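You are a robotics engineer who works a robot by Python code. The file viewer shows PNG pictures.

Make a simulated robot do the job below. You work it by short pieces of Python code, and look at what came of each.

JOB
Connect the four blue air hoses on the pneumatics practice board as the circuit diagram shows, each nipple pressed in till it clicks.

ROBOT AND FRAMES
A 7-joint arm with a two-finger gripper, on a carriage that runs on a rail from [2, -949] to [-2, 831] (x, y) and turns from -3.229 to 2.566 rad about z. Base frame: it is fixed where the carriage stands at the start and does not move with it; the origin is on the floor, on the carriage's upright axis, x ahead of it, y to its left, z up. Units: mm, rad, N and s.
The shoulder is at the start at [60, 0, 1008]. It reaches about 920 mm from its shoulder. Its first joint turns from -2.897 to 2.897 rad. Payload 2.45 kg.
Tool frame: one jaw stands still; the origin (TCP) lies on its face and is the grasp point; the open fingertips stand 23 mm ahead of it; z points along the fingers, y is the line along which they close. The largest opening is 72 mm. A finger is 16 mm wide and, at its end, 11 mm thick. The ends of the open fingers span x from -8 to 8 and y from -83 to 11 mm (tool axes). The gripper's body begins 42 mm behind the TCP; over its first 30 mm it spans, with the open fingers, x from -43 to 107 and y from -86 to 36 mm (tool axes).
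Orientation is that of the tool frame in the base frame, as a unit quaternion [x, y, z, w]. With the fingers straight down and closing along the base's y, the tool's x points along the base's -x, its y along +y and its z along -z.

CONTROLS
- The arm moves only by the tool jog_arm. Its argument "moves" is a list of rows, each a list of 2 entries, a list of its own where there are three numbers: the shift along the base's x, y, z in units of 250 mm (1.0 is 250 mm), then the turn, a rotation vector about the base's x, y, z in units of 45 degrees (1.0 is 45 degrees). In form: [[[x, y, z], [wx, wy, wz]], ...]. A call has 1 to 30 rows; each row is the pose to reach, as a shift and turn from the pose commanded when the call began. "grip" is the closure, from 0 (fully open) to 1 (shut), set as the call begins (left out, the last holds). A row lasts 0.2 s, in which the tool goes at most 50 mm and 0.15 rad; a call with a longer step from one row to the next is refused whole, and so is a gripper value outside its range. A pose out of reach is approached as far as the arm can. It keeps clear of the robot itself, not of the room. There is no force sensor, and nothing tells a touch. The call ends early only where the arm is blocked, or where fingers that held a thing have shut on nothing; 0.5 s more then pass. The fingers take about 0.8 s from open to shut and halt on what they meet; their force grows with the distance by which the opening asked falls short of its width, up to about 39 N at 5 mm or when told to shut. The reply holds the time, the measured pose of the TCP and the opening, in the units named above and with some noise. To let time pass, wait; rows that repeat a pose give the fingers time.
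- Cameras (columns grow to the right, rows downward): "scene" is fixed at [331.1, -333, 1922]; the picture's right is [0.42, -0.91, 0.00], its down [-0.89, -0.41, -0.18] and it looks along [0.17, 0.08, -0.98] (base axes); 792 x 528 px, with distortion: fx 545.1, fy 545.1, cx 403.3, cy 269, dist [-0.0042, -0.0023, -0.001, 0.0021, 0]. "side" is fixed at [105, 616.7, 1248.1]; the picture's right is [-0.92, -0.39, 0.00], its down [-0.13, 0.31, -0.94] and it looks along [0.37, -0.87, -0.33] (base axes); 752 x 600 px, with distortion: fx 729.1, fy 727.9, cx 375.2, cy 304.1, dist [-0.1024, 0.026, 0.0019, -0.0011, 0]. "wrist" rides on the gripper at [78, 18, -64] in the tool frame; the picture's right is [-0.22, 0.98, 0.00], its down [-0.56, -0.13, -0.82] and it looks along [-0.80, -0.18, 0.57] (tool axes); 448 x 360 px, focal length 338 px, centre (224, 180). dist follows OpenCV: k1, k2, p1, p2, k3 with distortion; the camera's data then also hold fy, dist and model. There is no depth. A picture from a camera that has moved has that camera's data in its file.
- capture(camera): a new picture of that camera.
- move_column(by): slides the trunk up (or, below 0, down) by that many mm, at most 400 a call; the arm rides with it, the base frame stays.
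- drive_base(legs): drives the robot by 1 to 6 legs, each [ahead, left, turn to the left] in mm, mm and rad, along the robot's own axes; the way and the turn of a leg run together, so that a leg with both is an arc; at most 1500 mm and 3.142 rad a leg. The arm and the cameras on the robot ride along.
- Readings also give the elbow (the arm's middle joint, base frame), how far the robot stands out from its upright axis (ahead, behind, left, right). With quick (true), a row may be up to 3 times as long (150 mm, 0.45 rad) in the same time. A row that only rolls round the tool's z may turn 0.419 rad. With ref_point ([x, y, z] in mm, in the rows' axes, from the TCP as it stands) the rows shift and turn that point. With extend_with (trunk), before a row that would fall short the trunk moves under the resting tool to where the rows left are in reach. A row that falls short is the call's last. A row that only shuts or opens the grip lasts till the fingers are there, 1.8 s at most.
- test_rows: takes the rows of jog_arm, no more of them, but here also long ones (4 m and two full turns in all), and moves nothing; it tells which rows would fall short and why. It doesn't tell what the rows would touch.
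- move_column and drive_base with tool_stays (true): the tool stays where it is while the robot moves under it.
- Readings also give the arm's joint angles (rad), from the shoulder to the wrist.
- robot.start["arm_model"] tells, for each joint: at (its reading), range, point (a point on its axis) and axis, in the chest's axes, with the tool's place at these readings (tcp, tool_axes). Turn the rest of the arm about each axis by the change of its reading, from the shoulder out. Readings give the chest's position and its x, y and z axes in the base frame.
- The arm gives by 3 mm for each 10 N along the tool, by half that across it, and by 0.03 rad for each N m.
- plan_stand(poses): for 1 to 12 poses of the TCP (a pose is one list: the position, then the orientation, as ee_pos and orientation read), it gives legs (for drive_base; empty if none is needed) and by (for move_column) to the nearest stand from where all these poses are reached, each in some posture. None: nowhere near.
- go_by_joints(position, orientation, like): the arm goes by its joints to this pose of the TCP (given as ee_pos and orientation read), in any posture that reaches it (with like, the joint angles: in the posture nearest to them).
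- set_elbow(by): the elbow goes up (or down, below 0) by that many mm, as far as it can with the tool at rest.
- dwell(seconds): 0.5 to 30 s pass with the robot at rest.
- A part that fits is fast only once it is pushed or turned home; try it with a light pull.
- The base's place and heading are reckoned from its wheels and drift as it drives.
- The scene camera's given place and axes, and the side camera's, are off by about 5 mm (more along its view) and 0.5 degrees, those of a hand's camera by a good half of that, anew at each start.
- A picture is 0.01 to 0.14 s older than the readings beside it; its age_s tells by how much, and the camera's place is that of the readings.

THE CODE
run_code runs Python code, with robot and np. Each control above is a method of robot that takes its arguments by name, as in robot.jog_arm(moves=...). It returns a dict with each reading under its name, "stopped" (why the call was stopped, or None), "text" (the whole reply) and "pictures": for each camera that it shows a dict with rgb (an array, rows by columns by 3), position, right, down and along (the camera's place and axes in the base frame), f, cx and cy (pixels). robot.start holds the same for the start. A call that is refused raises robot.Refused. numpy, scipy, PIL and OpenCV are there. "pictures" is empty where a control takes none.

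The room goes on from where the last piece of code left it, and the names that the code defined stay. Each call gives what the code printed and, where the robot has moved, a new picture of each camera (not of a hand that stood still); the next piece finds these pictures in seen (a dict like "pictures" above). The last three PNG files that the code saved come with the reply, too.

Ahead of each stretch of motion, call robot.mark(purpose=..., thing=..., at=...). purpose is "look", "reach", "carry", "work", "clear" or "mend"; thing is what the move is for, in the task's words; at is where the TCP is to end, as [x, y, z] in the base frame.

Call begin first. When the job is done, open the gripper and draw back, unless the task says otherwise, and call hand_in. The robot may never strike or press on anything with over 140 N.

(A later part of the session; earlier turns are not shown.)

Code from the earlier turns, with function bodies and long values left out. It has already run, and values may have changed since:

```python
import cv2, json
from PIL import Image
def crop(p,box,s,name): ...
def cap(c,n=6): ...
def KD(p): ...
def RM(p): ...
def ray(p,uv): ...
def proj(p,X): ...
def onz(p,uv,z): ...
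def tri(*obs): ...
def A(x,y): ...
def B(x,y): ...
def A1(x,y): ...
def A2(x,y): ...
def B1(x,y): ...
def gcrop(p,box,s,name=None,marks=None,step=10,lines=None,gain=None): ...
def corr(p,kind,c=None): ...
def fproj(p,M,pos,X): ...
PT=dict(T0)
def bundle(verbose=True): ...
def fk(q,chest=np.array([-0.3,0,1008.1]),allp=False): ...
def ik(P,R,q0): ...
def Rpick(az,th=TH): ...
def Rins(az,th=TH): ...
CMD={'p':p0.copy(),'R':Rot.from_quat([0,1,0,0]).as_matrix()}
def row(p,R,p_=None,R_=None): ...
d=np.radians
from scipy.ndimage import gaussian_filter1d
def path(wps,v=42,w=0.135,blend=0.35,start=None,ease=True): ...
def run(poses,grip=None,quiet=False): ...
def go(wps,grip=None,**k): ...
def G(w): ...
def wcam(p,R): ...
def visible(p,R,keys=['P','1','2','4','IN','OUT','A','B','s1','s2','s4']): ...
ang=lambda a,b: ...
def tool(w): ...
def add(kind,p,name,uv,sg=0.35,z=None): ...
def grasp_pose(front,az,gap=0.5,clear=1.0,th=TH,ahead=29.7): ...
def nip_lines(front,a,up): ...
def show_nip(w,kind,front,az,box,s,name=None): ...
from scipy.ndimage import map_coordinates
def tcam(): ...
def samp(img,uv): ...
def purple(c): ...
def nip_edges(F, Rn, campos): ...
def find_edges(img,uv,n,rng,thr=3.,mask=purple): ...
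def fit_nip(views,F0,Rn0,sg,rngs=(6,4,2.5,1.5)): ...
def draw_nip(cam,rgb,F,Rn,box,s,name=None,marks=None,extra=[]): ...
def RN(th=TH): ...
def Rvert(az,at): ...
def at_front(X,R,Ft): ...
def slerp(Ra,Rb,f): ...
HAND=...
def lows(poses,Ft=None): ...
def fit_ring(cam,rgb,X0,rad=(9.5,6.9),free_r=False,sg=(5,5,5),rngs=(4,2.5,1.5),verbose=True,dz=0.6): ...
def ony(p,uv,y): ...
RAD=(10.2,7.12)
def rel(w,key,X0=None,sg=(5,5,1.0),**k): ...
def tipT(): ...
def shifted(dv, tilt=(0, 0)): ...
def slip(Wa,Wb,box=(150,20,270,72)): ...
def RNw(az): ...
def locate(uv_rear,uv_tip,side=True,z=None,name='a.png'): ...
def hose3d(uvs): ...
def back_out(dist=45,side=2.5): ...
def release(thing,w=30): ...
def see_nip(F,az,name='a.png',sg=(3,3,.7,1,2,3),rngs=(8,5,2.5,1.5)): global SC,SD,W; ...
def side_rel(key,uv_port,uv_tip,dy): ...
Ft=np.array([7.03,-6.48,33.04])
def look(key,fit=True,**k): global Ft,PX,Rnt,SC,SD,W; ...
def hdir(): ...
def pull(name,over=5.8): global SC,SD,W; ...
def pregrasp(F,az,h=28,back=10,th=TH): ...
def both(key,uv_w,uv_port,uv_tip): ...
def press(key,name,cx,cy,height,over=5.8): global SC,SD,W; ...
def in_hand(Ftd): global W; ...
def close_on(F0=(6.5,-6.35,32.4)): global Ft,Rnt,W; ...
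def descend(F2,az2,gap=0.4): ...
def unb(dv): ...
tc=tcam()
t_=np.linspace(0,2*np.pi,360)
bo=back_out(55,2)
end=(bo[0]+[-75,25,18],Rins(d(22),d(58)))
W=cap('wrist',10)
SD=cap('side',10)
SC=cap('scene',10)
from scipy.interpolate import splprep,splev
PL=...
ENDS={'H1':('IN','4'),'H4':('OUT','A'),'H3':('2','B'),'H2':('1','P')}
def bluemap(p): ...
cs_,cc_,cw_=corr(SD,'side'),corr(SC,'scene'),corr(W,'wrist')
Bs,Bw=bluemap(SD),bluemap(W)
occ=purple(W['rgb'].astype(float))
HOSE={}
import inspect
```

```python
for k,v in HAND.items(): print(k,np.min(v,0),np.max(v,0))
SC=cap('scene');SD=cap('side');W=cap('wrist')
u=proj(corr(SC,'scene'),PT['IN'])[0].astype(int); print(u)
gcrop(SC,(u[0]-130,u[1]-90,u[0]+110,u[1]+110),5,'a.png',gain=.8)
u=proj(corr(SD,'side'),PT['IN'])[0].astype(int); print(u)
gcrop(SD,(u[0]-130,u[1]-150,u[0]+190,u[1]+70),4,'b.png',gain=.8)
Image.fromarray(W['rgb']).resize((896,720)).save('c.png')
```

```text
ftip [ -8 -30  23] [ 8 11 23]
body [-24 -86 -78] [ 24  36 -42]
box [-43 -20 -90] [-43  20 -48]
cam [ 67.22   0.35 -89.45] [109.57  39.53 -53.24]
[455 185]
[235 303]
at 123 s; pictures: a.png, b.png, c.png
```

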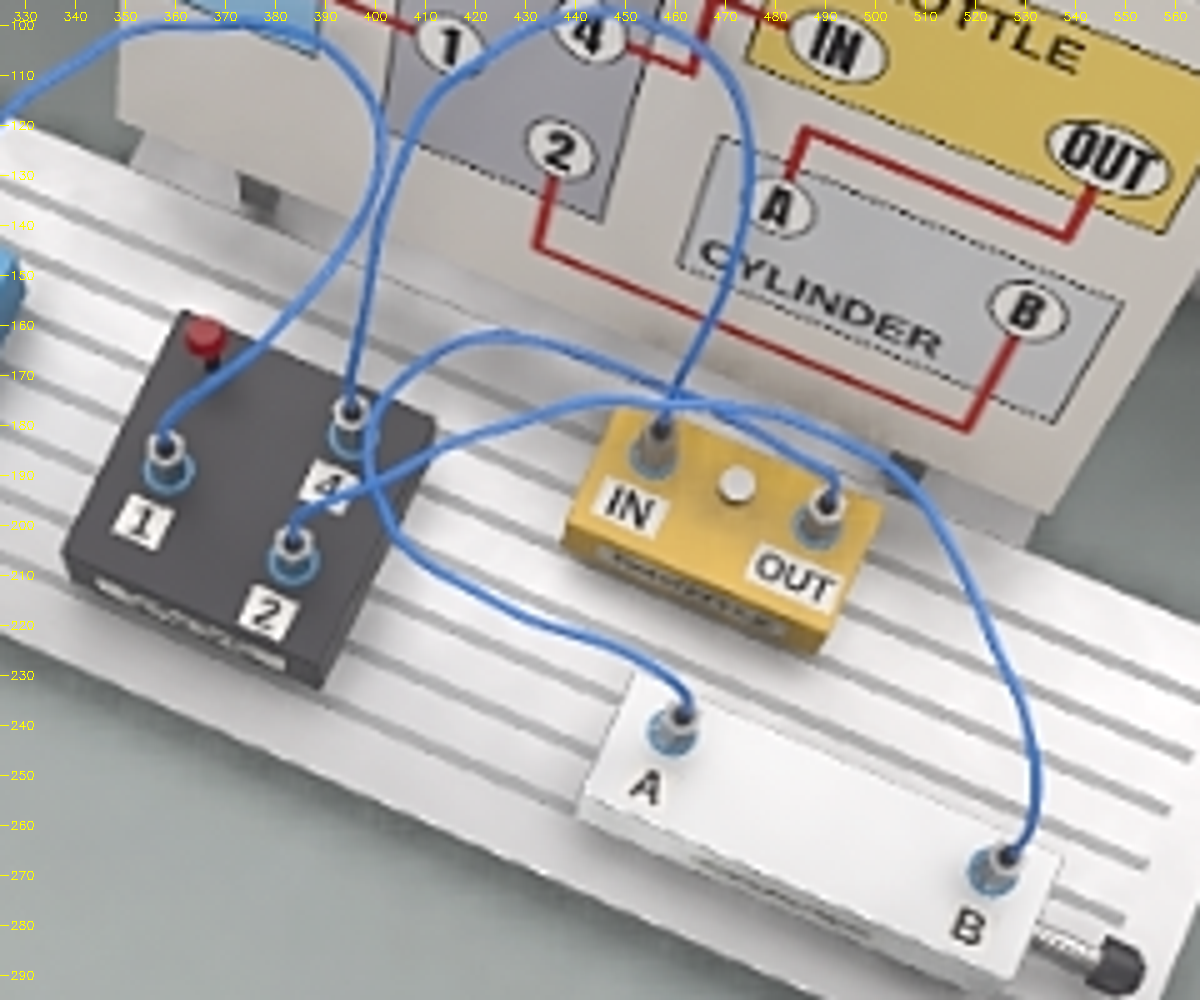

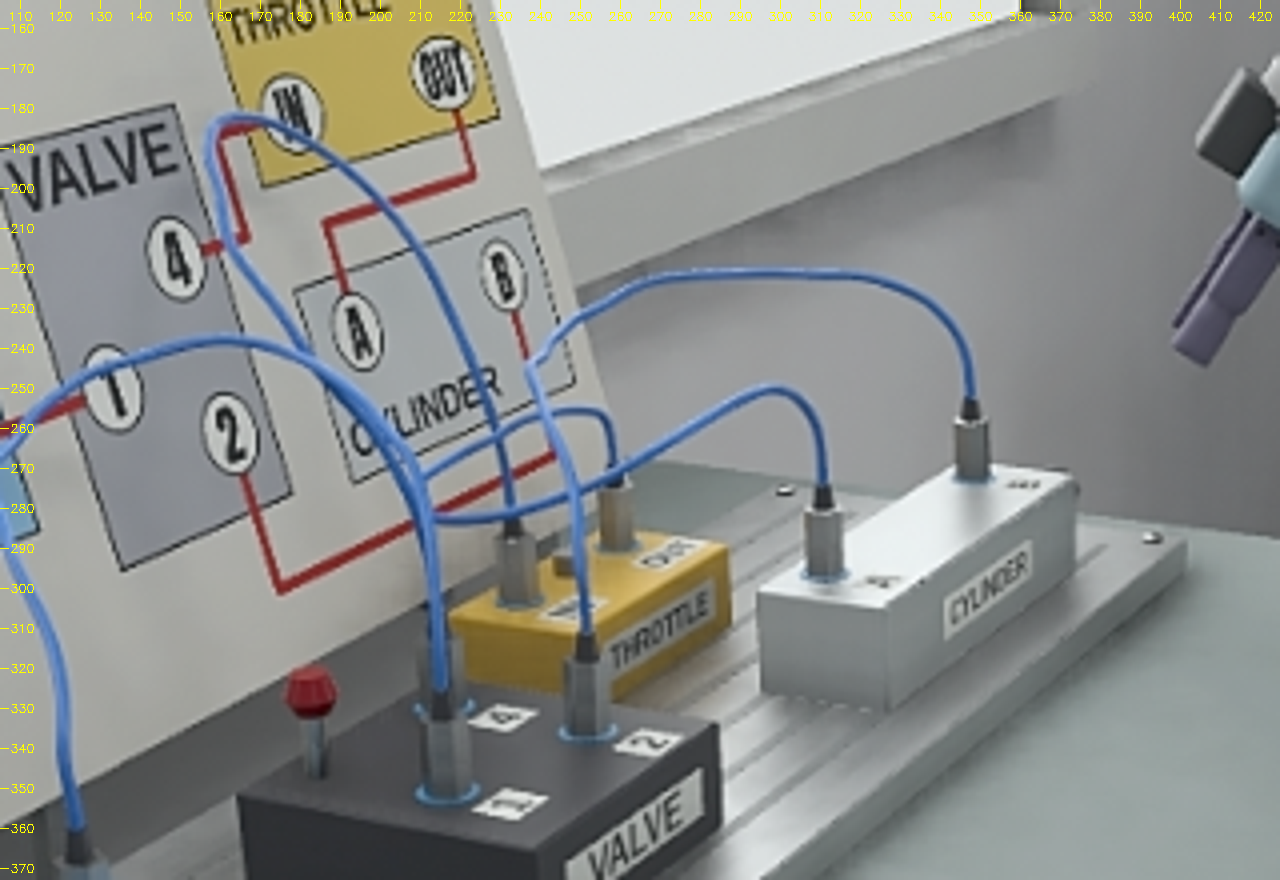

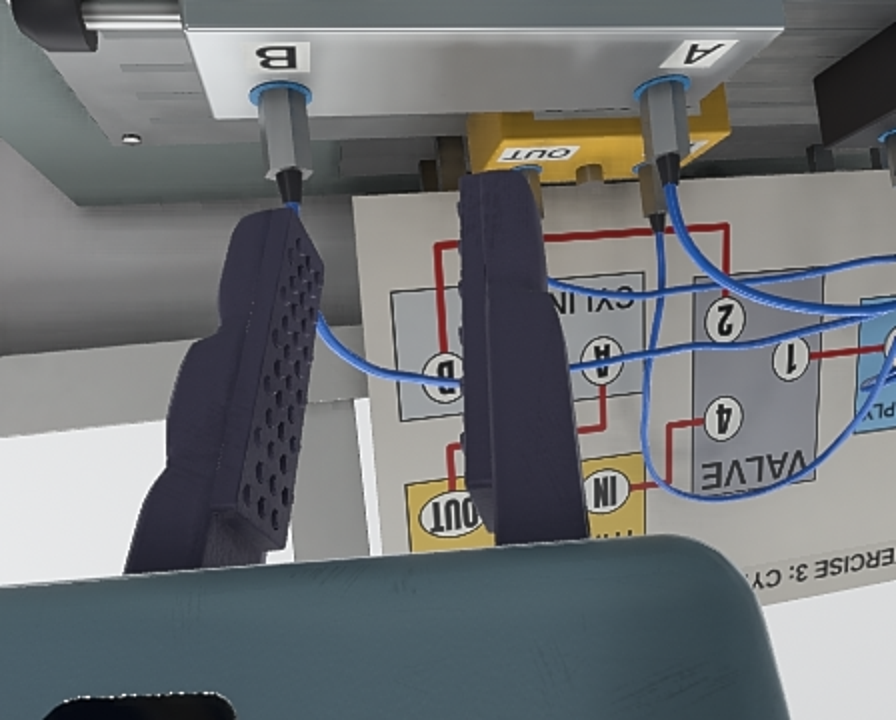

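```python
from scipy.spatial import ConvexHull
import itertools
def bx(a,b): return np.array(list(itertools.product(*zip(a,b))),float)
am=robot.start['arm_model']; print({k:(v if k not in('joints',) else None) for k,v in am.items()} if isinstance(am,dict) else am)
tt=np.linspace(0,2*np.pi,16,endpoint=False)
def parts(w):
    return {'ff':np.r_[bx((-8,0,22),(8,11,23)),bx((-11,0,-42),(11,20,-41))],
      'mf':np.r_[bx((-8,-w-11,22),(8,-w,23)),bx((-11,-w-20,-42),(11,-w,-41))],
      'body':bx((-24,-86,-78),(24,36,-42)),'box':bx((-43,-20,-90),(-24,20,-48)),
      'flange':np.r_[np.c_[40*np.cos(tt),40*np.sin(tt),0*tt-78],np.c_[48*np.cos(tt),48*np.sin(tt),0*tt-220]],
      'cam':np.array(HAND['cam']),'stalk':bx((24,5,-85),(75,30,-68))}
HUL={k:ConvexHull(v).equations for k,v in parts(23).items()}
def cyl(c,r,z0,z1): return np.array([[c[0]+r*np.cos(t),c[1]+r*np.sin(t),z] for t in tt for z in np.linspace(z0,z1,6)])
def top(x0,x1,y0,y1,z): return np.array([[x,y,z] for x in np.linspace(x0,x1,25) for y in np.linspace(y0,y1,50)])
RIG={k:cyl(PT[k],8.1,PT[k][2],PT[k][2]+37) for k in PT if k!='IN'}
RIG['knob']=cyl((718,-307),6,873,882); RIG['thr']=top(690,742,-360,-254,872.6); RIG['cyl']=top(578,634,-485,-303,880.2); RIG['valve']=top(578,695,-190,-70,876.8)
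RIG['diag']=np.array([[765+(z-865)*79/291,y,z] for z in np.linspace(865,1156,30) for y in np.linspace(-428,-6,40)])
def clear(p,R,S):
    o={}
    for k,X in S.items():
        T=(np.array(X)-p)@R; ds={n:(T@E[:,:3].T+E[:,3]).max(1) for n,E in HUL.items()}
        n=min(ds,key=lambda n:ds[n].min()); o[k]=(n,round(float(ds[n].min())))
    return o
print(HOSE.keys())
Rg=Rins(0,d(58)); Xin=np.array([717.7,-270.0,872.6])
Fg=np.array([0,-6.4,20.])+Rg.T@np.array([0,0,-14.5]); print('Fg',Fg)
pg=Xin-Rg@Fg; print(pg)
zt=Rg[:,2]; xt=Rg[:,0]
P2=pg-zt*30+xt*2+[0,3.5,0]; P1=pg-zt*135+xt*10+[0,3.5,0]
wps=[(np.array([560,-310,1025.]),Rins(d(6),d(58))),(P1,Rg),(pg-zt*70+xt*8+[0,3.5,0],Rg,26),(P2,Rg,14)]
poses=path(wps,v=42)
for p,R in poses+[(pg+[0,3,0],Rg),(pg,Rg)]:
    c=clear(p,R,RIG); k=sorted(c,key=lambda k:c[k][1])[:2]
    print(p.round(),clear(p,R,HOSE),[(x,c[x]) for x in k])
print(robot.test_rows(moves=[row(*x) for x in poses])['text'])
```

```text
{'at': [1.43379, 0.14207, 0.23213, 1.79769, -0.44349, 1.42768, -1.59977], 'range': [[-2.86234, 2.86234], [-1.46608, 2.05949], [-2.56563, 2.56563], [0.03491, 2.56563], [-2.86234, 2.86234], [-2.86234, 2.86234], [-3.00197, 3.00197]], 'point': [[60.0, 0.0, -168.4], [60.0, 0.0, 0.0], [62.4, -17.1, 120.5], [81.6, -92.2, 396.5], [121.3, -195.4, 395.2], [197.5, -386.7, 316.6], [197.5, -386.7, 246.6]], 'axis': [[0.0, 0.0, -1.0], [0.9906, 0.1366, 0.0], [0.0193, -0.1402, 0.9899], [0.933, 0.3585, 0.0325], [0.3459, -0.8678, -0.3569], [0.8657, -0.0258, -0.4999], [0.0003, -0.0002, -1.0]], 'slides': [False, False, False, False, False, False, False], 'tcp': [197.6, -386.7, 135.0], 'tool_axes': [[-1.0, 0.0007, -0.0003], [0.0007, 1.0, -0.0002], [0.0003, -0.0002, -1.0]]}
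dict_keys(['H1', 'H4', 'H3', 'H2'])
Fg [ 7.68 -6.4  32.3 ]
[ 707.1  -263.6   904.06]
[ 504. -415.  982.] {'H1': ('ff', 173), 'H4': ('ff', 89), 'H3': ('mf', 59), 'H2': ('box', 183)} [('R1rear', ('ff', 73)), ('B', ('mf', 74))]
[ 523. -380.  996.] {'H1': ('ff', 152), 'H4': ('ff', 66), 'H3': ('mf', 67), 'H2': ('body', 165)} [('B', ('mf', 75)), ('cyl', ('mf', 90))]
[ 541. -346. 1010.] {'H1': ('ff', 134), 'H4': ('ff', 55), 'H3': ('mf', 72), 'H2': ('body', 156)} [('A', ('ff', 92)), ('B', ('mf', 95))]
[ 562. -313. 1021.] {'H1': ('ff', 119), 'H4': ('ff', 48), 'H3': ('mf', 75), 'H2': ('body', 145)} [('A', ('ff', 88)), ('cyl', ('mf', 98))]
[ 592. -286. 1019.] {'H1': ('ff', 96), 'H4': ('ff', 28), 'H3': ('ff', 62), 'H2': ('body', 122)} [('A', ('ff', 70)), ('cyl', ('ff', 85))]
[ 622. -265. 1011.] {'H1': ('ff', 73), 'H4': ('ff', 28), 'H3': ('ff', 39), 'H2': ('body', 95)} [('A', ('ff', 52)), ('cyl', ('ff', 79))]
[ 640. -260.  993.] {'H1': ('ff', 56), 'H4': ('ff', 32), 'H3': ('ff', 18), 'H2': ('body', 78)} [('A', ('mf', 50)), ('cyl', ('ff', 66))]
[ 655. -260.  972.] {'H1': ('ff', 42), 'H4': ('body', 19), 'H3': ('ff', 16), 'H2': ('body', 78)} [('A', ('mf', 49)), ('OUT', ('mf', 59))]
[ 667. -260.  955.] {'H1': ('ff', 29), 'H4': ('body', 18), 'H3': ('ff', 13), 'H2': ('body', 78)} [('A', ('body', 44)), ('OUT', ('mf', 47))]
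[ 676. -260.  944.] {'H1': ('ff', 21), 'H4': ('stalk', 10), 'H3': ('ff', 11), 'H2': ('body', 78)} [('A', ('body', 37)), ('OUT', ('mf', 45))]
[ 685. -260.  934.] {'H1': ('ff', 14), 'H4': ('stalk', -4), 'H3': ('body', 4), 'H2': ('body', 78)} [('thr', ('ff', 31)), ('knob', ('mf', 35))]
[ 690. -260.  928.] {'H1': ('ff', 11), 'H4': ('stalk', -7), 'H3': ('body', -1), 'H2': ('body', 78)} [('thr', ('ff', 25)), ('knob', ('mf', 28))]
[ 707. -261.  904.] {'H1': ('ff', 10), 'H4': ('flange', 11), 'H3': ('box', -8), 'H2': ('body', 79)} [('thr', ('ff', 6)), ('knob', ('mf', 7))]
[ 707. -264.  904.] {'H1': ('ff', 7), 'H4': ('flange', 11), 'H3': ('box', -8), 'H2': ('body', 82)} [('knob', ('mf', 4)), ('thr', ('ff', 6))]
every row is in reach
at 123 s; pictures: scene, wrist, side
```

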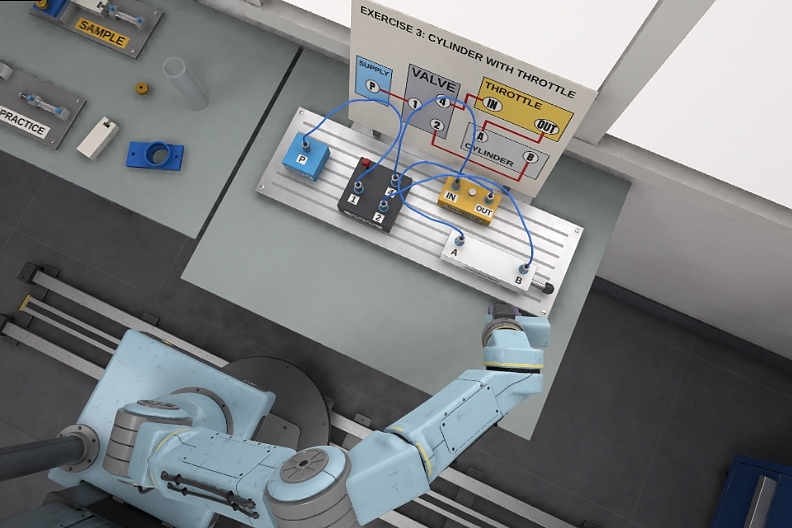

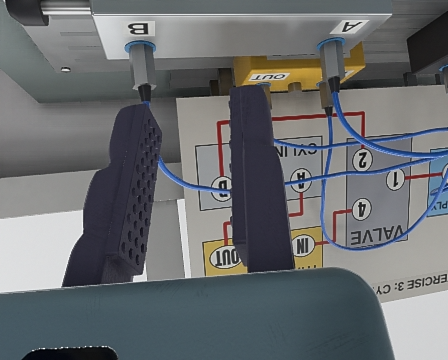

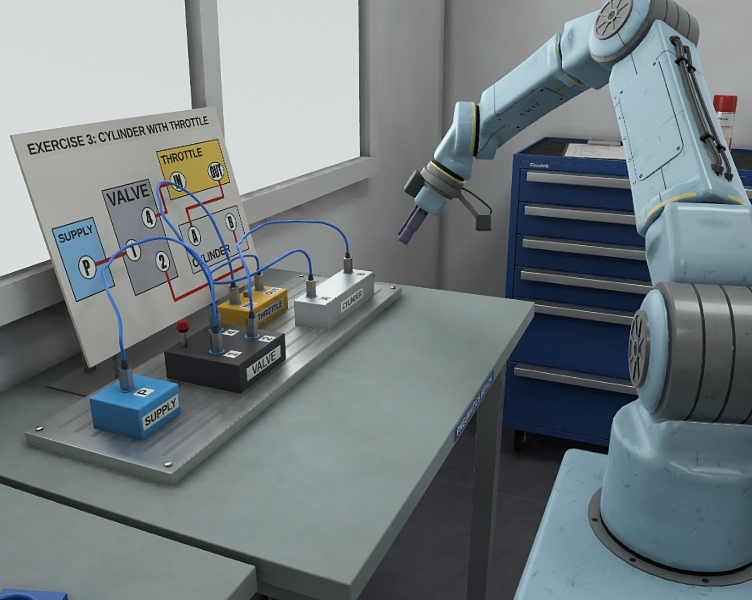

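```python
SD=cap('side',10); W=cap('wrist'); p,R=tool(W); cs=corr(SD,'side')
L=[]
for k,v in parts(27).items():
    u=proj(cs,p+v@R.T); h=ConvexHull(u); L.append(u[np.r_[h.vertices,h.vertices[0]]])
a=gcrop(SD,(385,130,510,255),6,gain=.6); b=gcrop(SD,(385,130,510,255),6,gain=.6,lines=L)
Image.fromarray(np.hstack([a,b])).save('a.png')
print(np.array(HAND['cam']).round())
```

```text
[[ 89.   4. -53.]
 [110.   8. -68.]
 [ 74.   0. -75.]
 [ 95.   5. -89.]
 [ 82.  35. -53.]
 [103.  40. -68.]
 [ 67.  32. -75.]
 [ 88.  36. -89.]]
at 123 s; pictures: a.png
```

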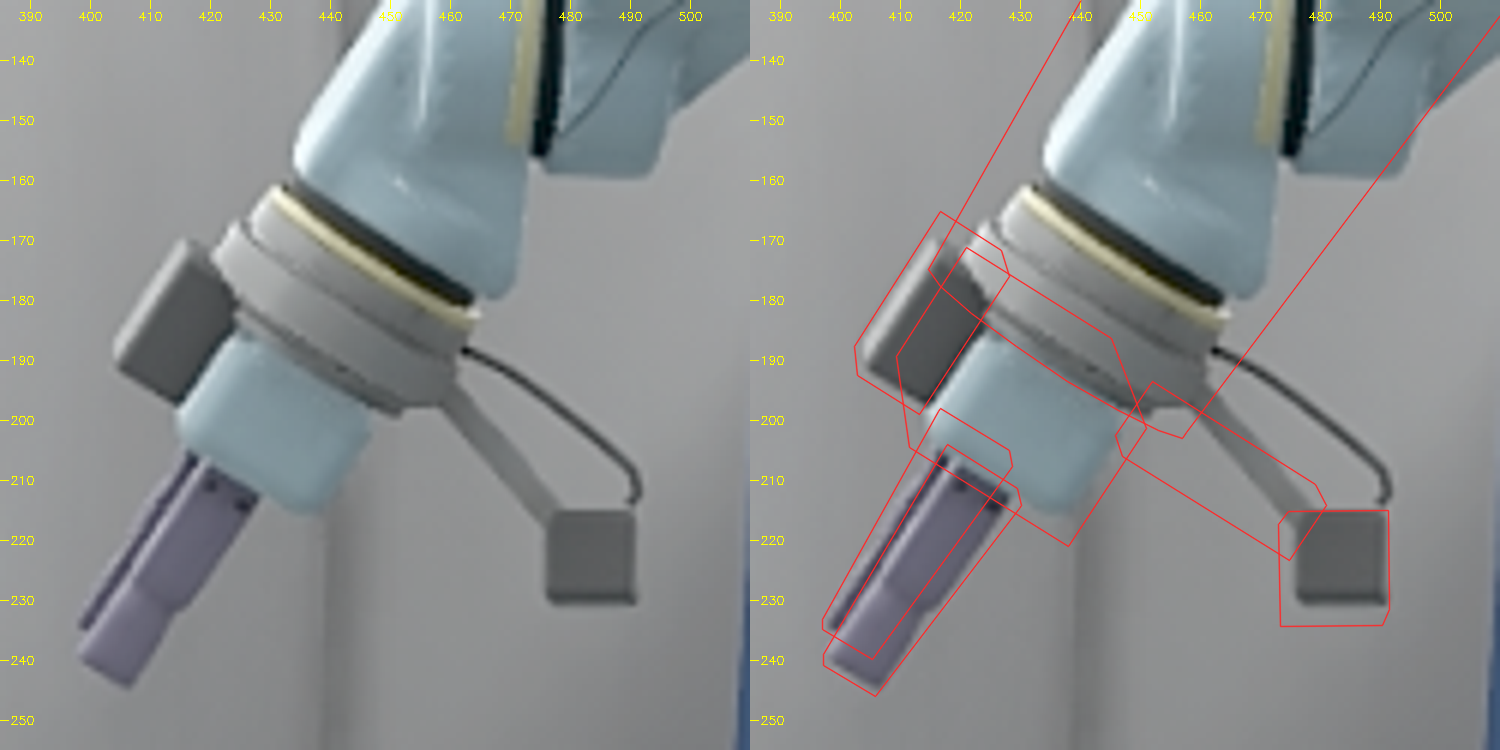

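```python
robot.mark(purpose='mend',thing='nipple in throttle IN, not fully home',at=P2.tolist())
r=run(poses,grip=G(23))
W=cap('wrist',10); SD=cap('side'); SC=cap('scene'); Wpre=W
gcrop(W,(100,0,320,160),5,'a.png',gain=.7)
gcrop(SD,(170,170,370,350),6,'b.png',gain=.8)
```

```text
t 126.3 ee [690.5, -261.8, 928.9] err [ 0.99 -1.7   0.46] rot mrad [ 1.37 -0.84  2.47] w 23.1 q [0.628, 0.829, 0.293, 1.452, -0.014, 0.442, -0.675] stop None
at 126 s; pictures: scene, wrist, side, a.png, b.png
```

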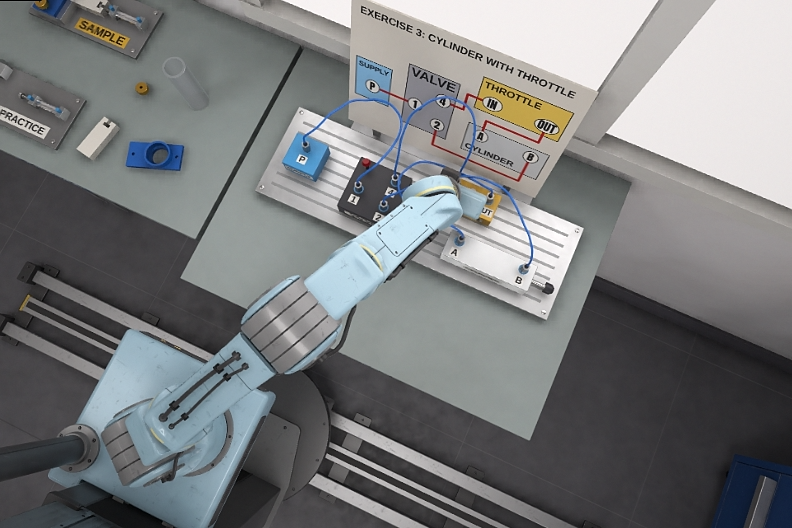

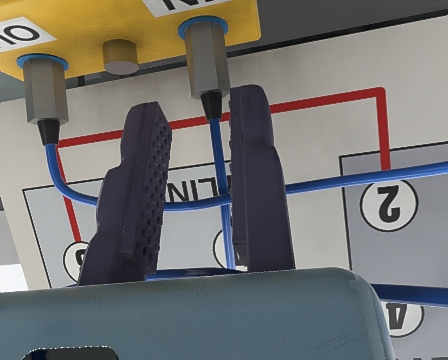

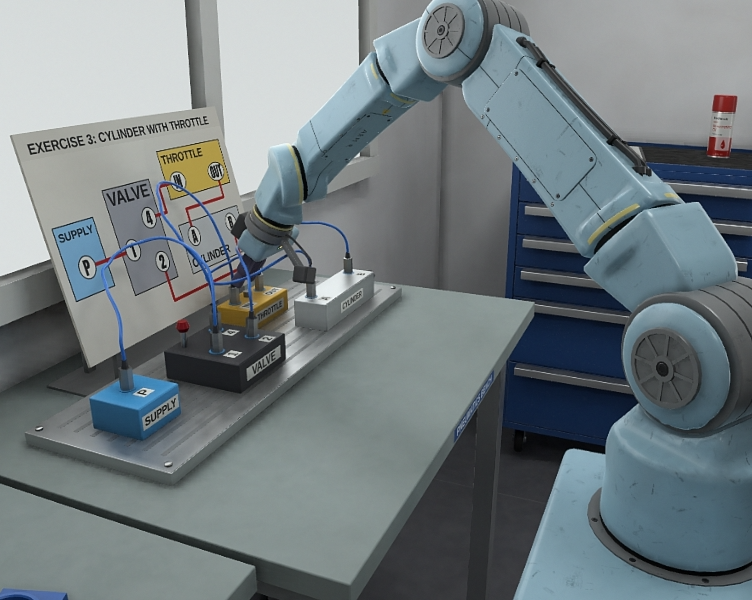

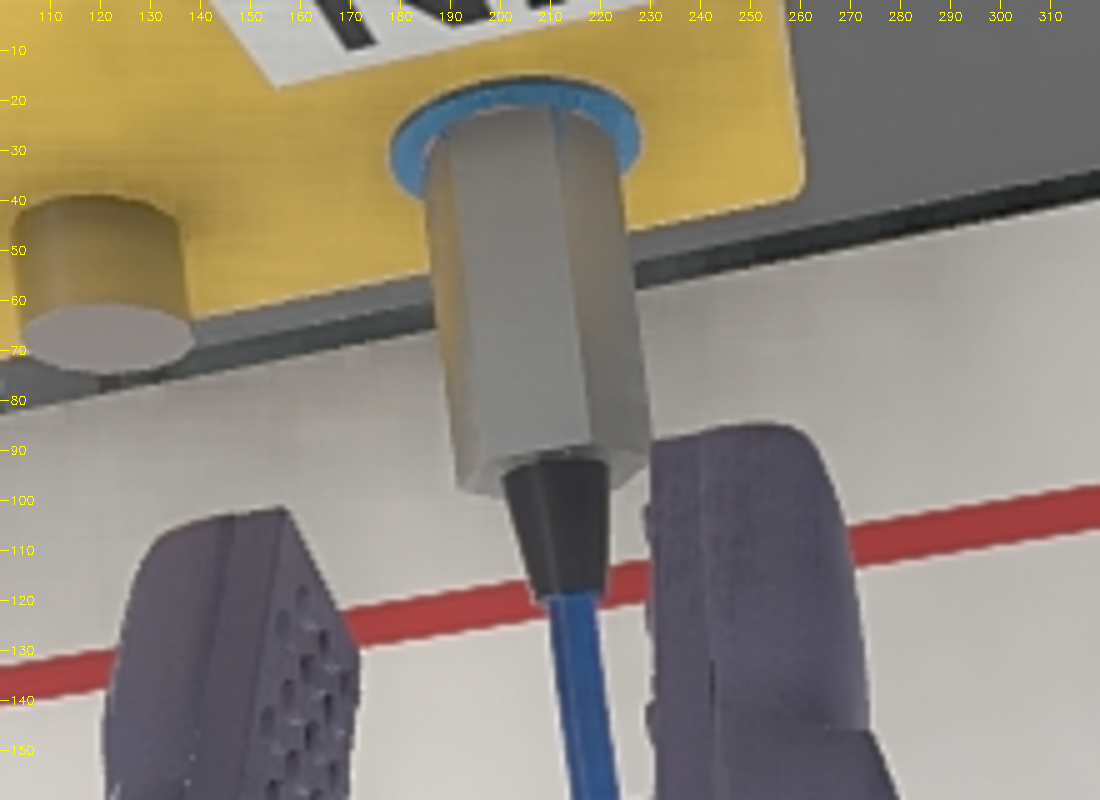

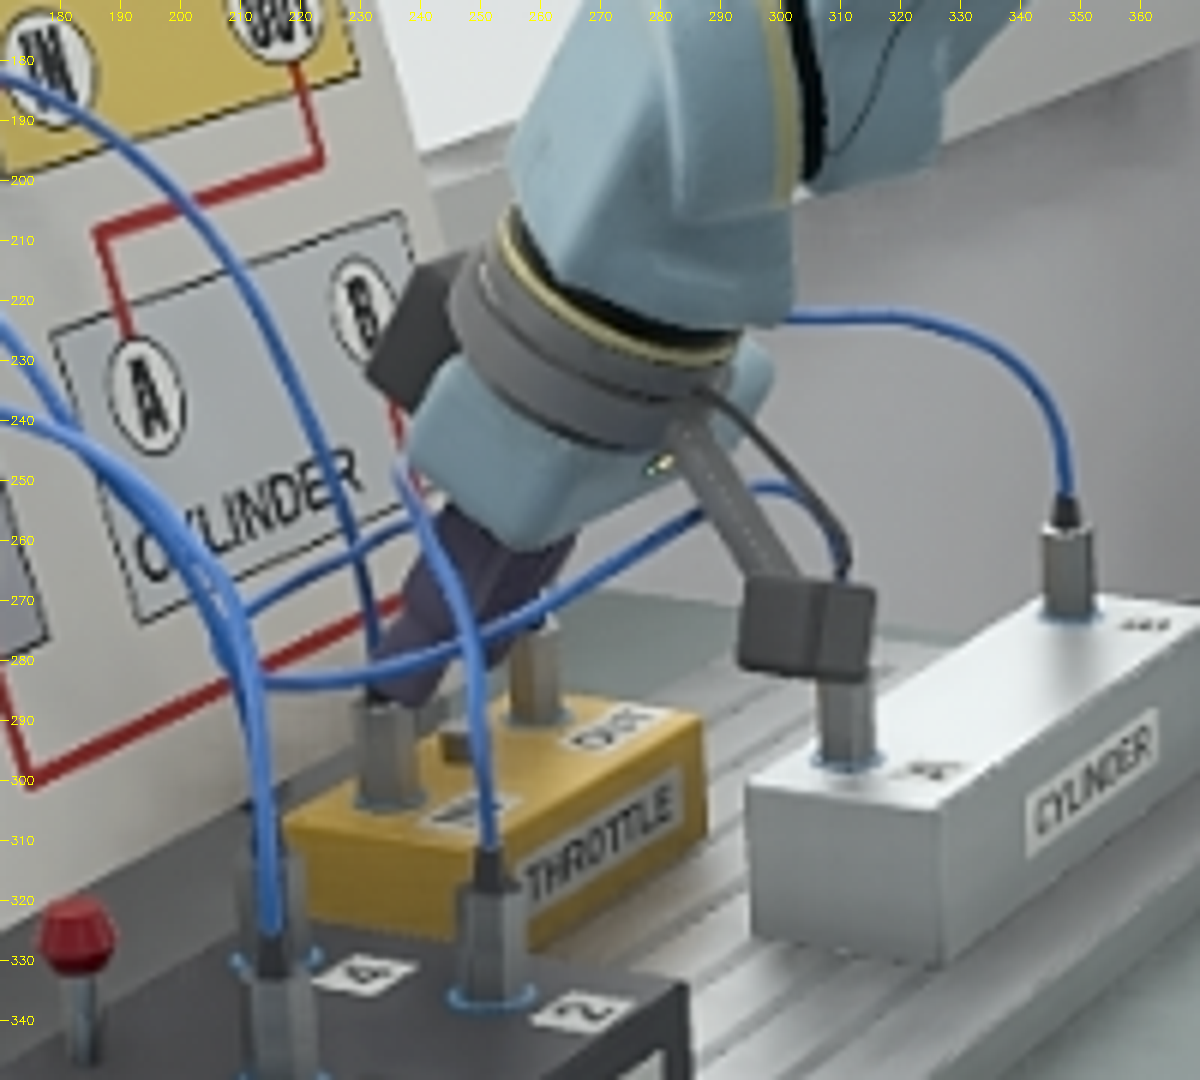

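```python
W=cap('wrist',20); Wpre=W; cw=corr(W,'wrist'); p,R=tool(W); print(p,CMD['p'])
a=gcrop(W,(170,5,240,55),11,gain=.7,step=5); b=gcrop(W,(8,42,78,92),11,gain=.7,step=5)
Image.fromarray(np.hstack([a,b])).save('a.png')
for k in ['IN','OUT']:
    X=fit_ring(cw,W['rgb'],PT[k],sg=(1.5,3,3)); print(k,'ring',X)
    F,Rn=fit_nip([(cw,W['rgb'])],X+[0,0,.5],Rins(0)@RN(),[.3,.3,3,.5,.5,8],rngs=(4,2.5,1.5,1)); print(k,F,F-X,Rn[:,1])
    draw_nip(cw,W['rgb'],F,Rn,(160,0,260,130) if k=='IN' else (0,30,100,160),7,'b.png' if k=='IN' else 'c.png')
```

```text
[ 690.4  -261.7   928.21] [ 689.51 -260.1   928.44]
ring [-10.16   2.15   4.2    9.5    6.9 ] [51, 43] med 0.38
IN ring [ 708.08 -268.99  876.79]
nip fit [-0.28  1.02 -2.94 -0.17 -0.77  0.23] n [39] med 0.1233081176287561
IN [ 711.02 -269.27  876.27] [ 2.94 -0.28 -0.52] [ 0. -0. -1.]
ring [-10.09   6.81   4.14   9.5    6.9 ] [51, 42] med 0.37
OUT ring [ 708.37 -336.45  876.73]
nip fit [ 2.51 -0.17  2.59 -0.09  0.13  0.44] n [30] med 0.1762940861600337
OUT [ 705.78 -333.94  877.4 ] [-2.59  2.51  0.67] [ 0.   -0.01 -1.  ]
at 126 s; pictures: a.png, b.png, c.png
```

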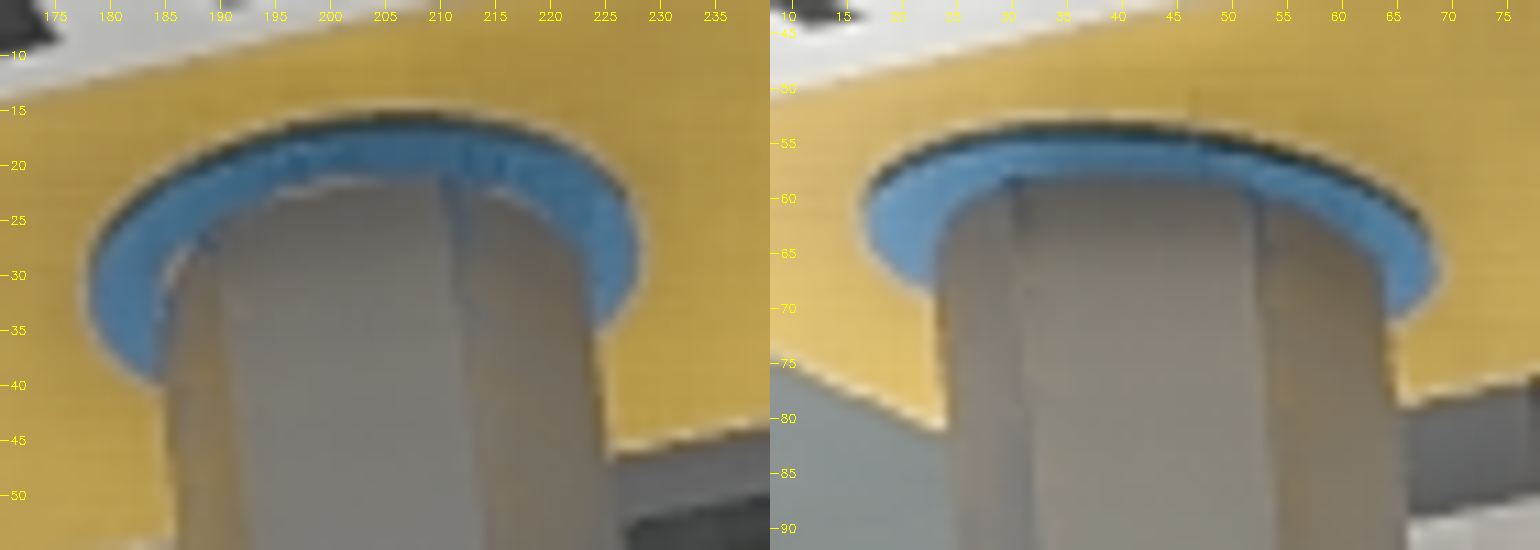

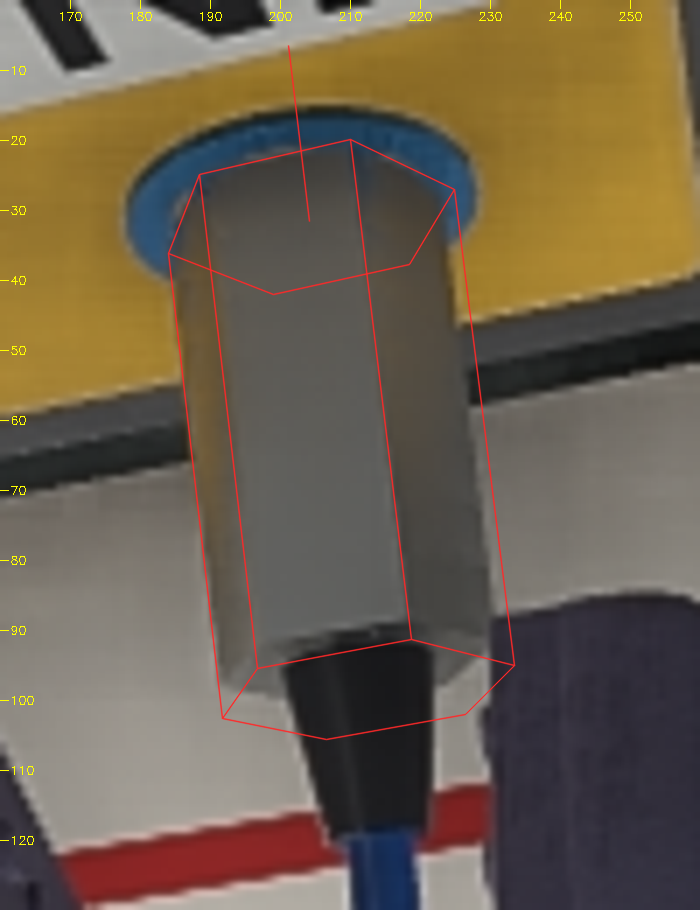

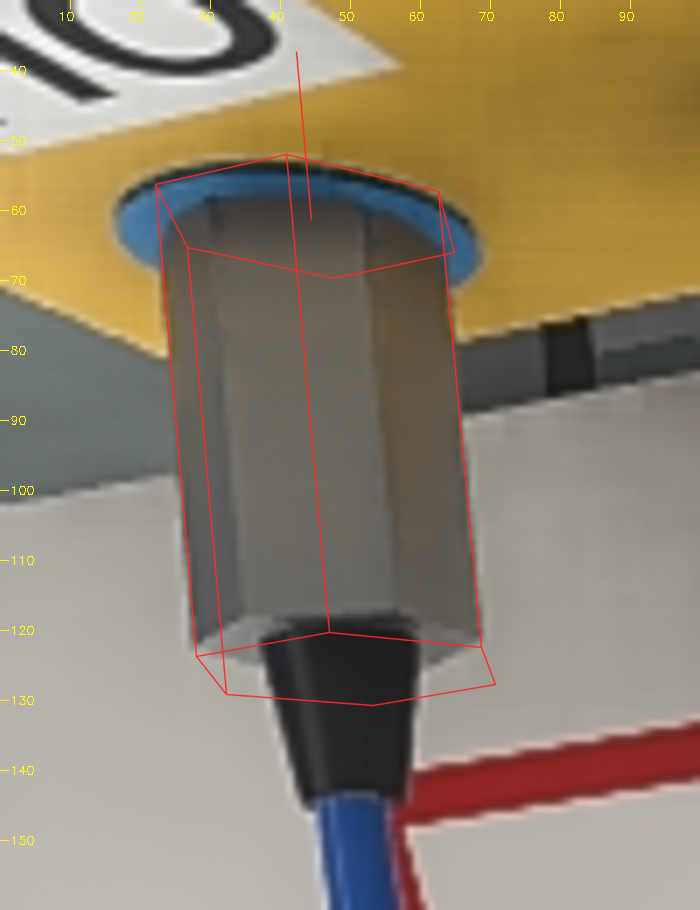

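```python
print(RAD)
XR={}
t=np.linspace(0,2*np.pi,60); circ=lambda X,r,z: X+np.c_[r*np.cos(t),r*np.sin(t),0*t+z]
ims=[]
for k,box in [('IN',(170,5,240,130)),('OUT',(8,30,78,155))]:
    X=fit_ring(cw,W['rgb'],PT[k],rad=RAD,sg=(3,3,.01)); XR[k]=X; print(k,'ring',X)
    L=[proj(cw,circ(X,r_,z_)) for r_,z_ in [(RAD[0],.6),(7.5,26),(2.6,36)]]
    ims.append(gcrop(W,box,9,gain=.7,step=5,lines=L))
Image.fromarray(np.hstack(ims)).save('a.png')
# profile along the front of the axis: cone -> hose transition and hex -> cone transition
img=W['rgb'].astype(float)
for k in XR:
    X=XR[k]; hc=cw['position']-X; hc[2]=0; hc/=np.linalg.norm(hc); sd=np.cross(hc,[0,0,1])
    for nm,r_,z0,z1,f in [('cone top',2.6,33,39,lambda im:im[...,2]),('hex top',6.5,22,29,lambda im:-im.mean(2))]:
        zz=np.arange(z0,z1,.05); prof=0
        for s_ in np.linspace(-.8,.8,5):
            u=proj(cw,X+hc*r_+sd*s_+np.outer(zz,[0,0,1])); prof=prof+map_coordinates(f(img),[u[:,1]-.5,u[:,0]-.5],order=3)
        g=gaussian_filter1d(prof,5,order=1); print(k,nm,round(zz[g.argmax()],2))
```

```text
(10.2, 7.12)
ring [-2.49  0.66 -0.   10.2   7.12] [51, 42] med 0.34
IN ring [ 715.75 -270.47  872.59]
ring [-2.54  1.09 -0.   10.2   7.12] [51, 41] med 0.34
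OUT ring [ 715.92 -342.18  872.59]
IN cone top 36.9
IN hex top 26.95
OUT cone top 35.65
OUT hex top 26.05
at 126 s; pictures: a.png
```

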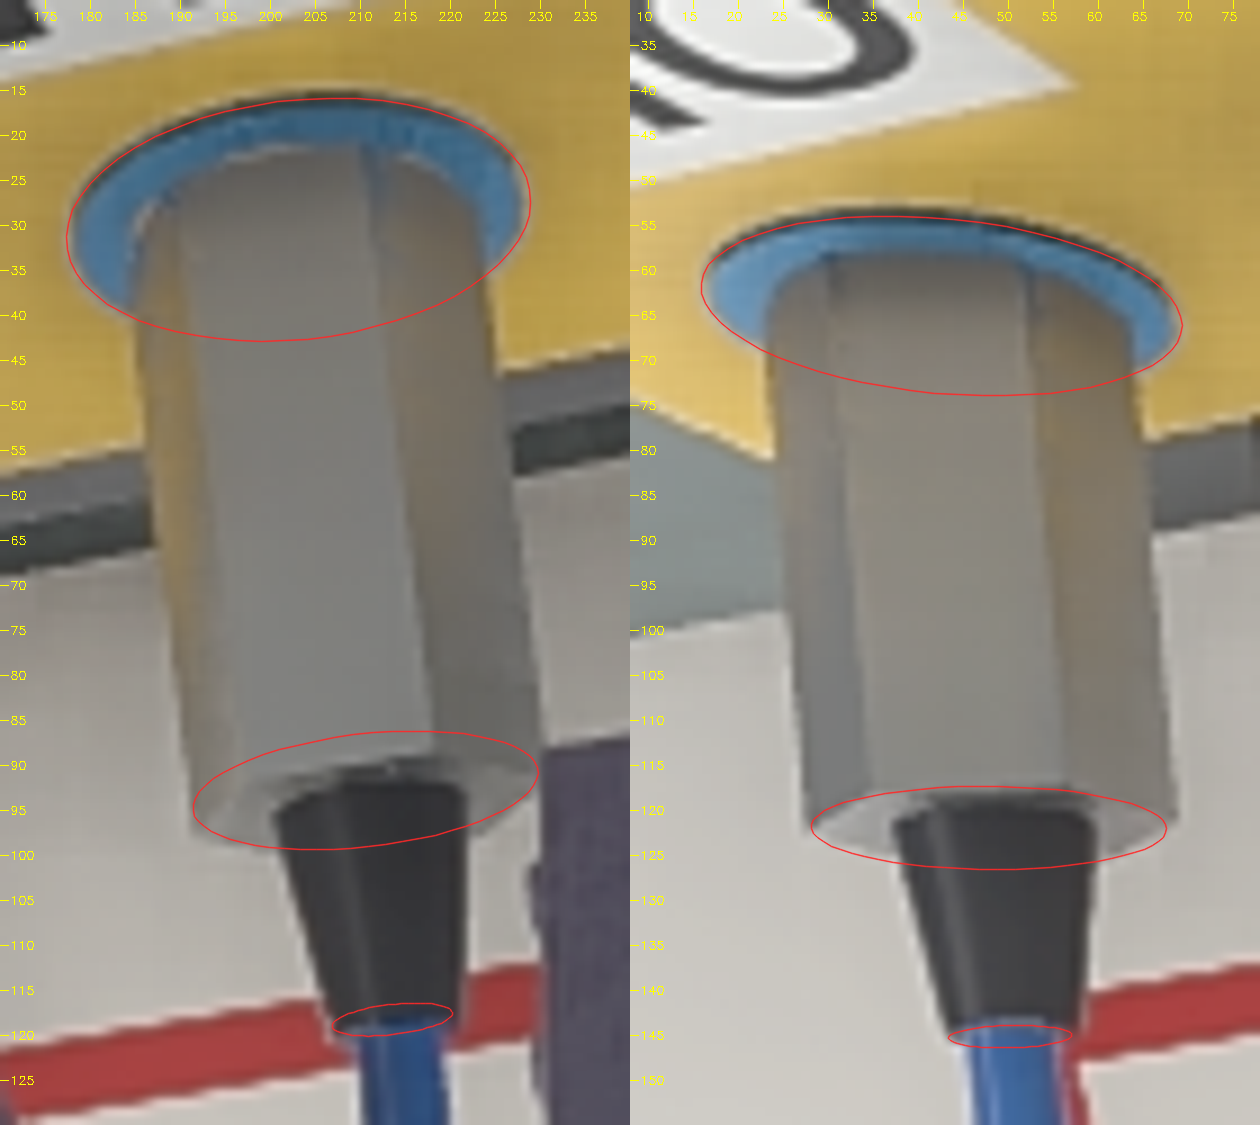

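```python
Xin=np.array([717.0,-270.6,873.0]); pg=Xin-Rg@Fg; print(pg)
tgt=np.array([pg[0]-.4,-260.0,pg[2]+.3])
robot.mark(purpose='mend',thing='nipple in throttle IN, not fully home',at=pg.tolist())
r=go([(tgt,Rg,11)])
W=cap('wrist',12); SD=cap('side'); cw=corr(W,'wrist'); p,R=tool(W); print('tcp',p)
X=fit_ring(cw,W['rgb'],[717,-270.6,872],rad=RAD,sg=(1,3,3)); print(X,'in tool',R.T@(X+[0,0,1]-p))
Wopen=W
gcrop(W,(80,10,300,190),5,'a.png',gain=.7)
gcrop(SD,(170,170,370,350),6,'b.png',gain=.8)
```

```text
[ 706.4  -264.2   904.46]
t 127.5 ee [705.7, -260.0, 904.7] err [-0.3   0.   -0.06] rot mrad [ 1.92 -0.84  0.55] w 23.1 q [0.602, 0.892, 0.279, 1.395, -0.019, 0.433, -0.665] stop None
tcp [ 706.47 -259.41  905.5 ]
ring [-1.09  1.71  1.2  10.2   7.12] [51, 42] med 0.44
[ 715.91 -268.89  873.2 ] in tool [ 8.55 -9.55 31.54]
at 128 s; pictures: scene, wrist, side, a.png, b.png
```

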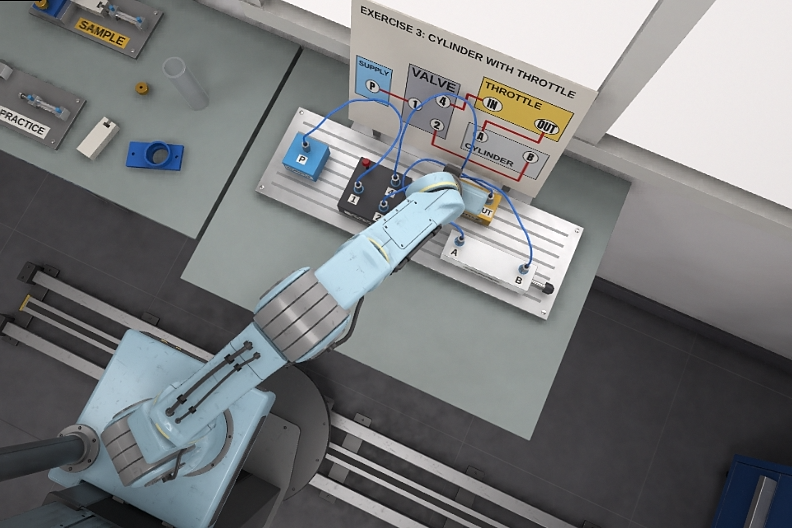

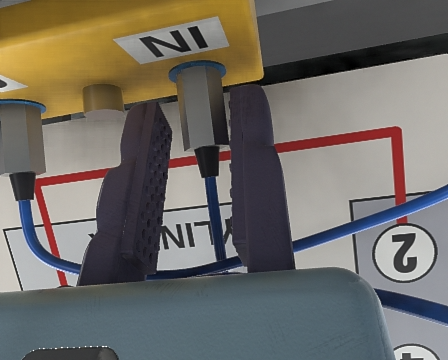

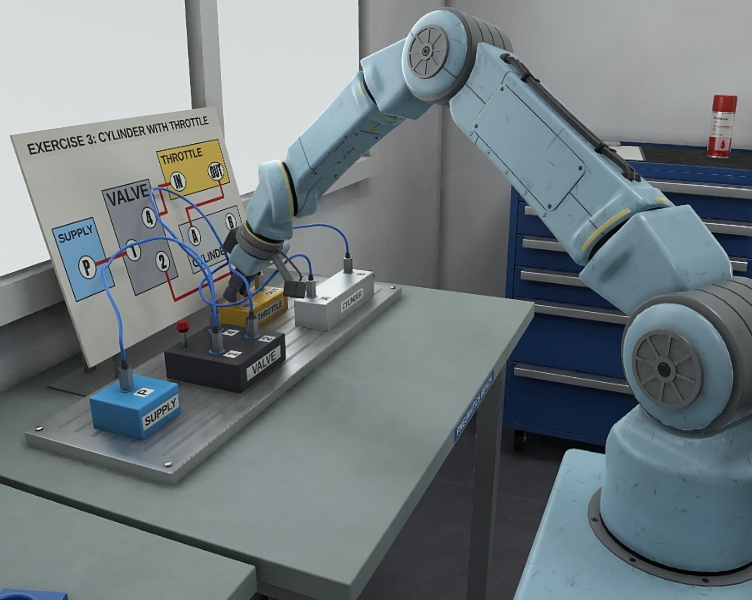

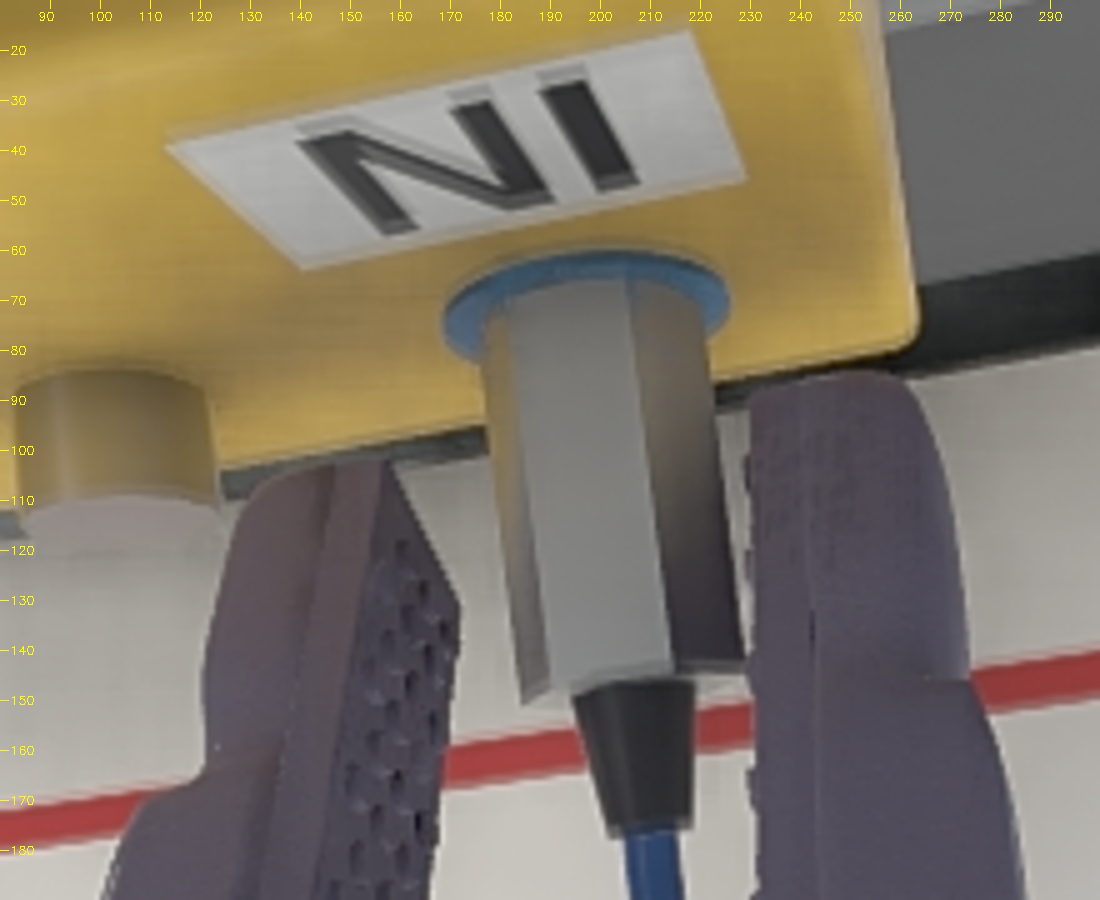

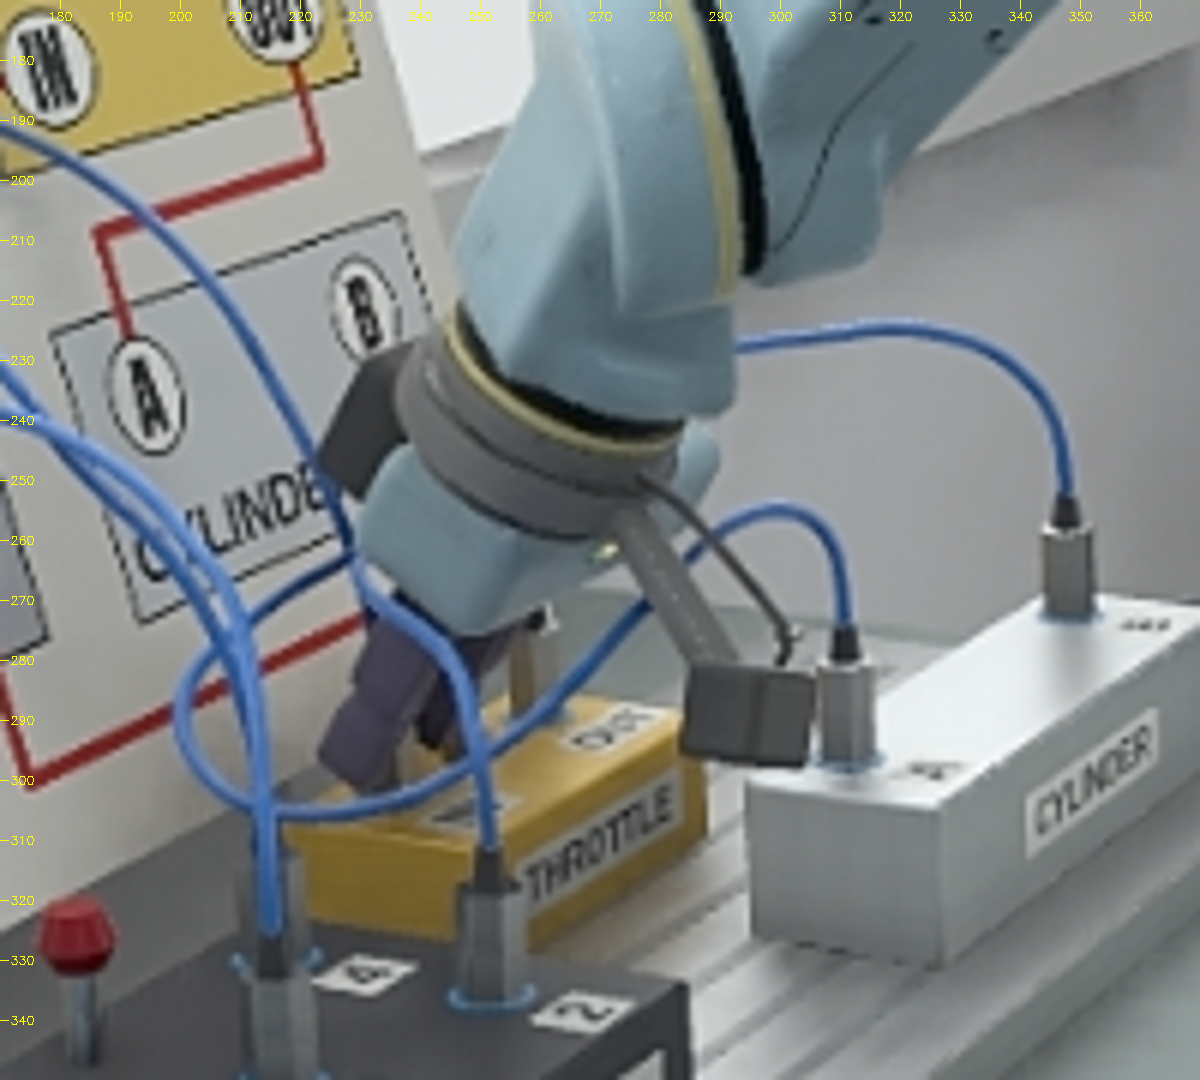

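```python
pc=CMD['p']+[0,-2.9,0]
robot.mark(purpose='mend',thing='nipple in throttle IN, not fully home',at=pc.tolist())
r=run([(pc,Rg),(pc,Rg)],grip=1.0)
W=cap('wrist',12); W0=W; cw=corr(W,'wrist'); p,R=tool(W); print('tcp',p)
X=fit_ring(cw,W['rgb'],[716.5,-269.5,873],rad=RAD,sg=(1,3,3)); print(X,'in tool',R.T@(X+[0,0,1]-p))
Ft=R.T@(X+[0,0,1]-p); Rnt=RN(d(58))
if 13<r['grip_width']<16.5 and not r['stopped']:
    c=pc+[2.3,0,-10.2]
    robot.mark(purpose='work',thing='press the nipple into throttle IN',at=c.tolist())
    r=go([(c,Rg,3.0)],ease=False)
    W=cap('wrist',12); print('tcp',tool(W)[0]); slip(W0,W,box=(130,15,250,62))
Image.fromarray(np.hstack([gcrop(x,(160,30,260,190),7,gain=.7) for x in (W0,W)])).save('a.png')
```

```text
t 128.7 ee [705.3, -263.6, 905.0] err [-0.7  -0.7   0.24] rot mrad [ 3.85 -0.84  1.1 ] w 14.7 q [0.607, 0.895, 0.281, 1.389, -0.019, 0.435, -0.67] stop None
tcp [ 705.62 -262.87  905.18]
ring [-1.23 -0.22 -0.3  10.2   7.12] [51, 40] med 0.45
[ 715.27 -269.72  872.7 ] in tool [ 8.5  -6.89 31.81]
t 129.8 ee [706.4, -263.6, 903.8] err [-1.9  -0.7   9.24] rot mrad [-1.92 -9.08 -0.55] w 14.5 q [0.607, 0.899, 0.281, 1.391, -0.017, 0.419, -0.668] stop None
tcp [ 705.34 -263.67  905.02]
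shift of block, of nipple in the hand picture (mm): [(array([0.63, 0.44]), 1.0), (array([-0.01,  0.08]), 1.0)]
at 130 s; pictures: scene, wrist, side, a.png
```

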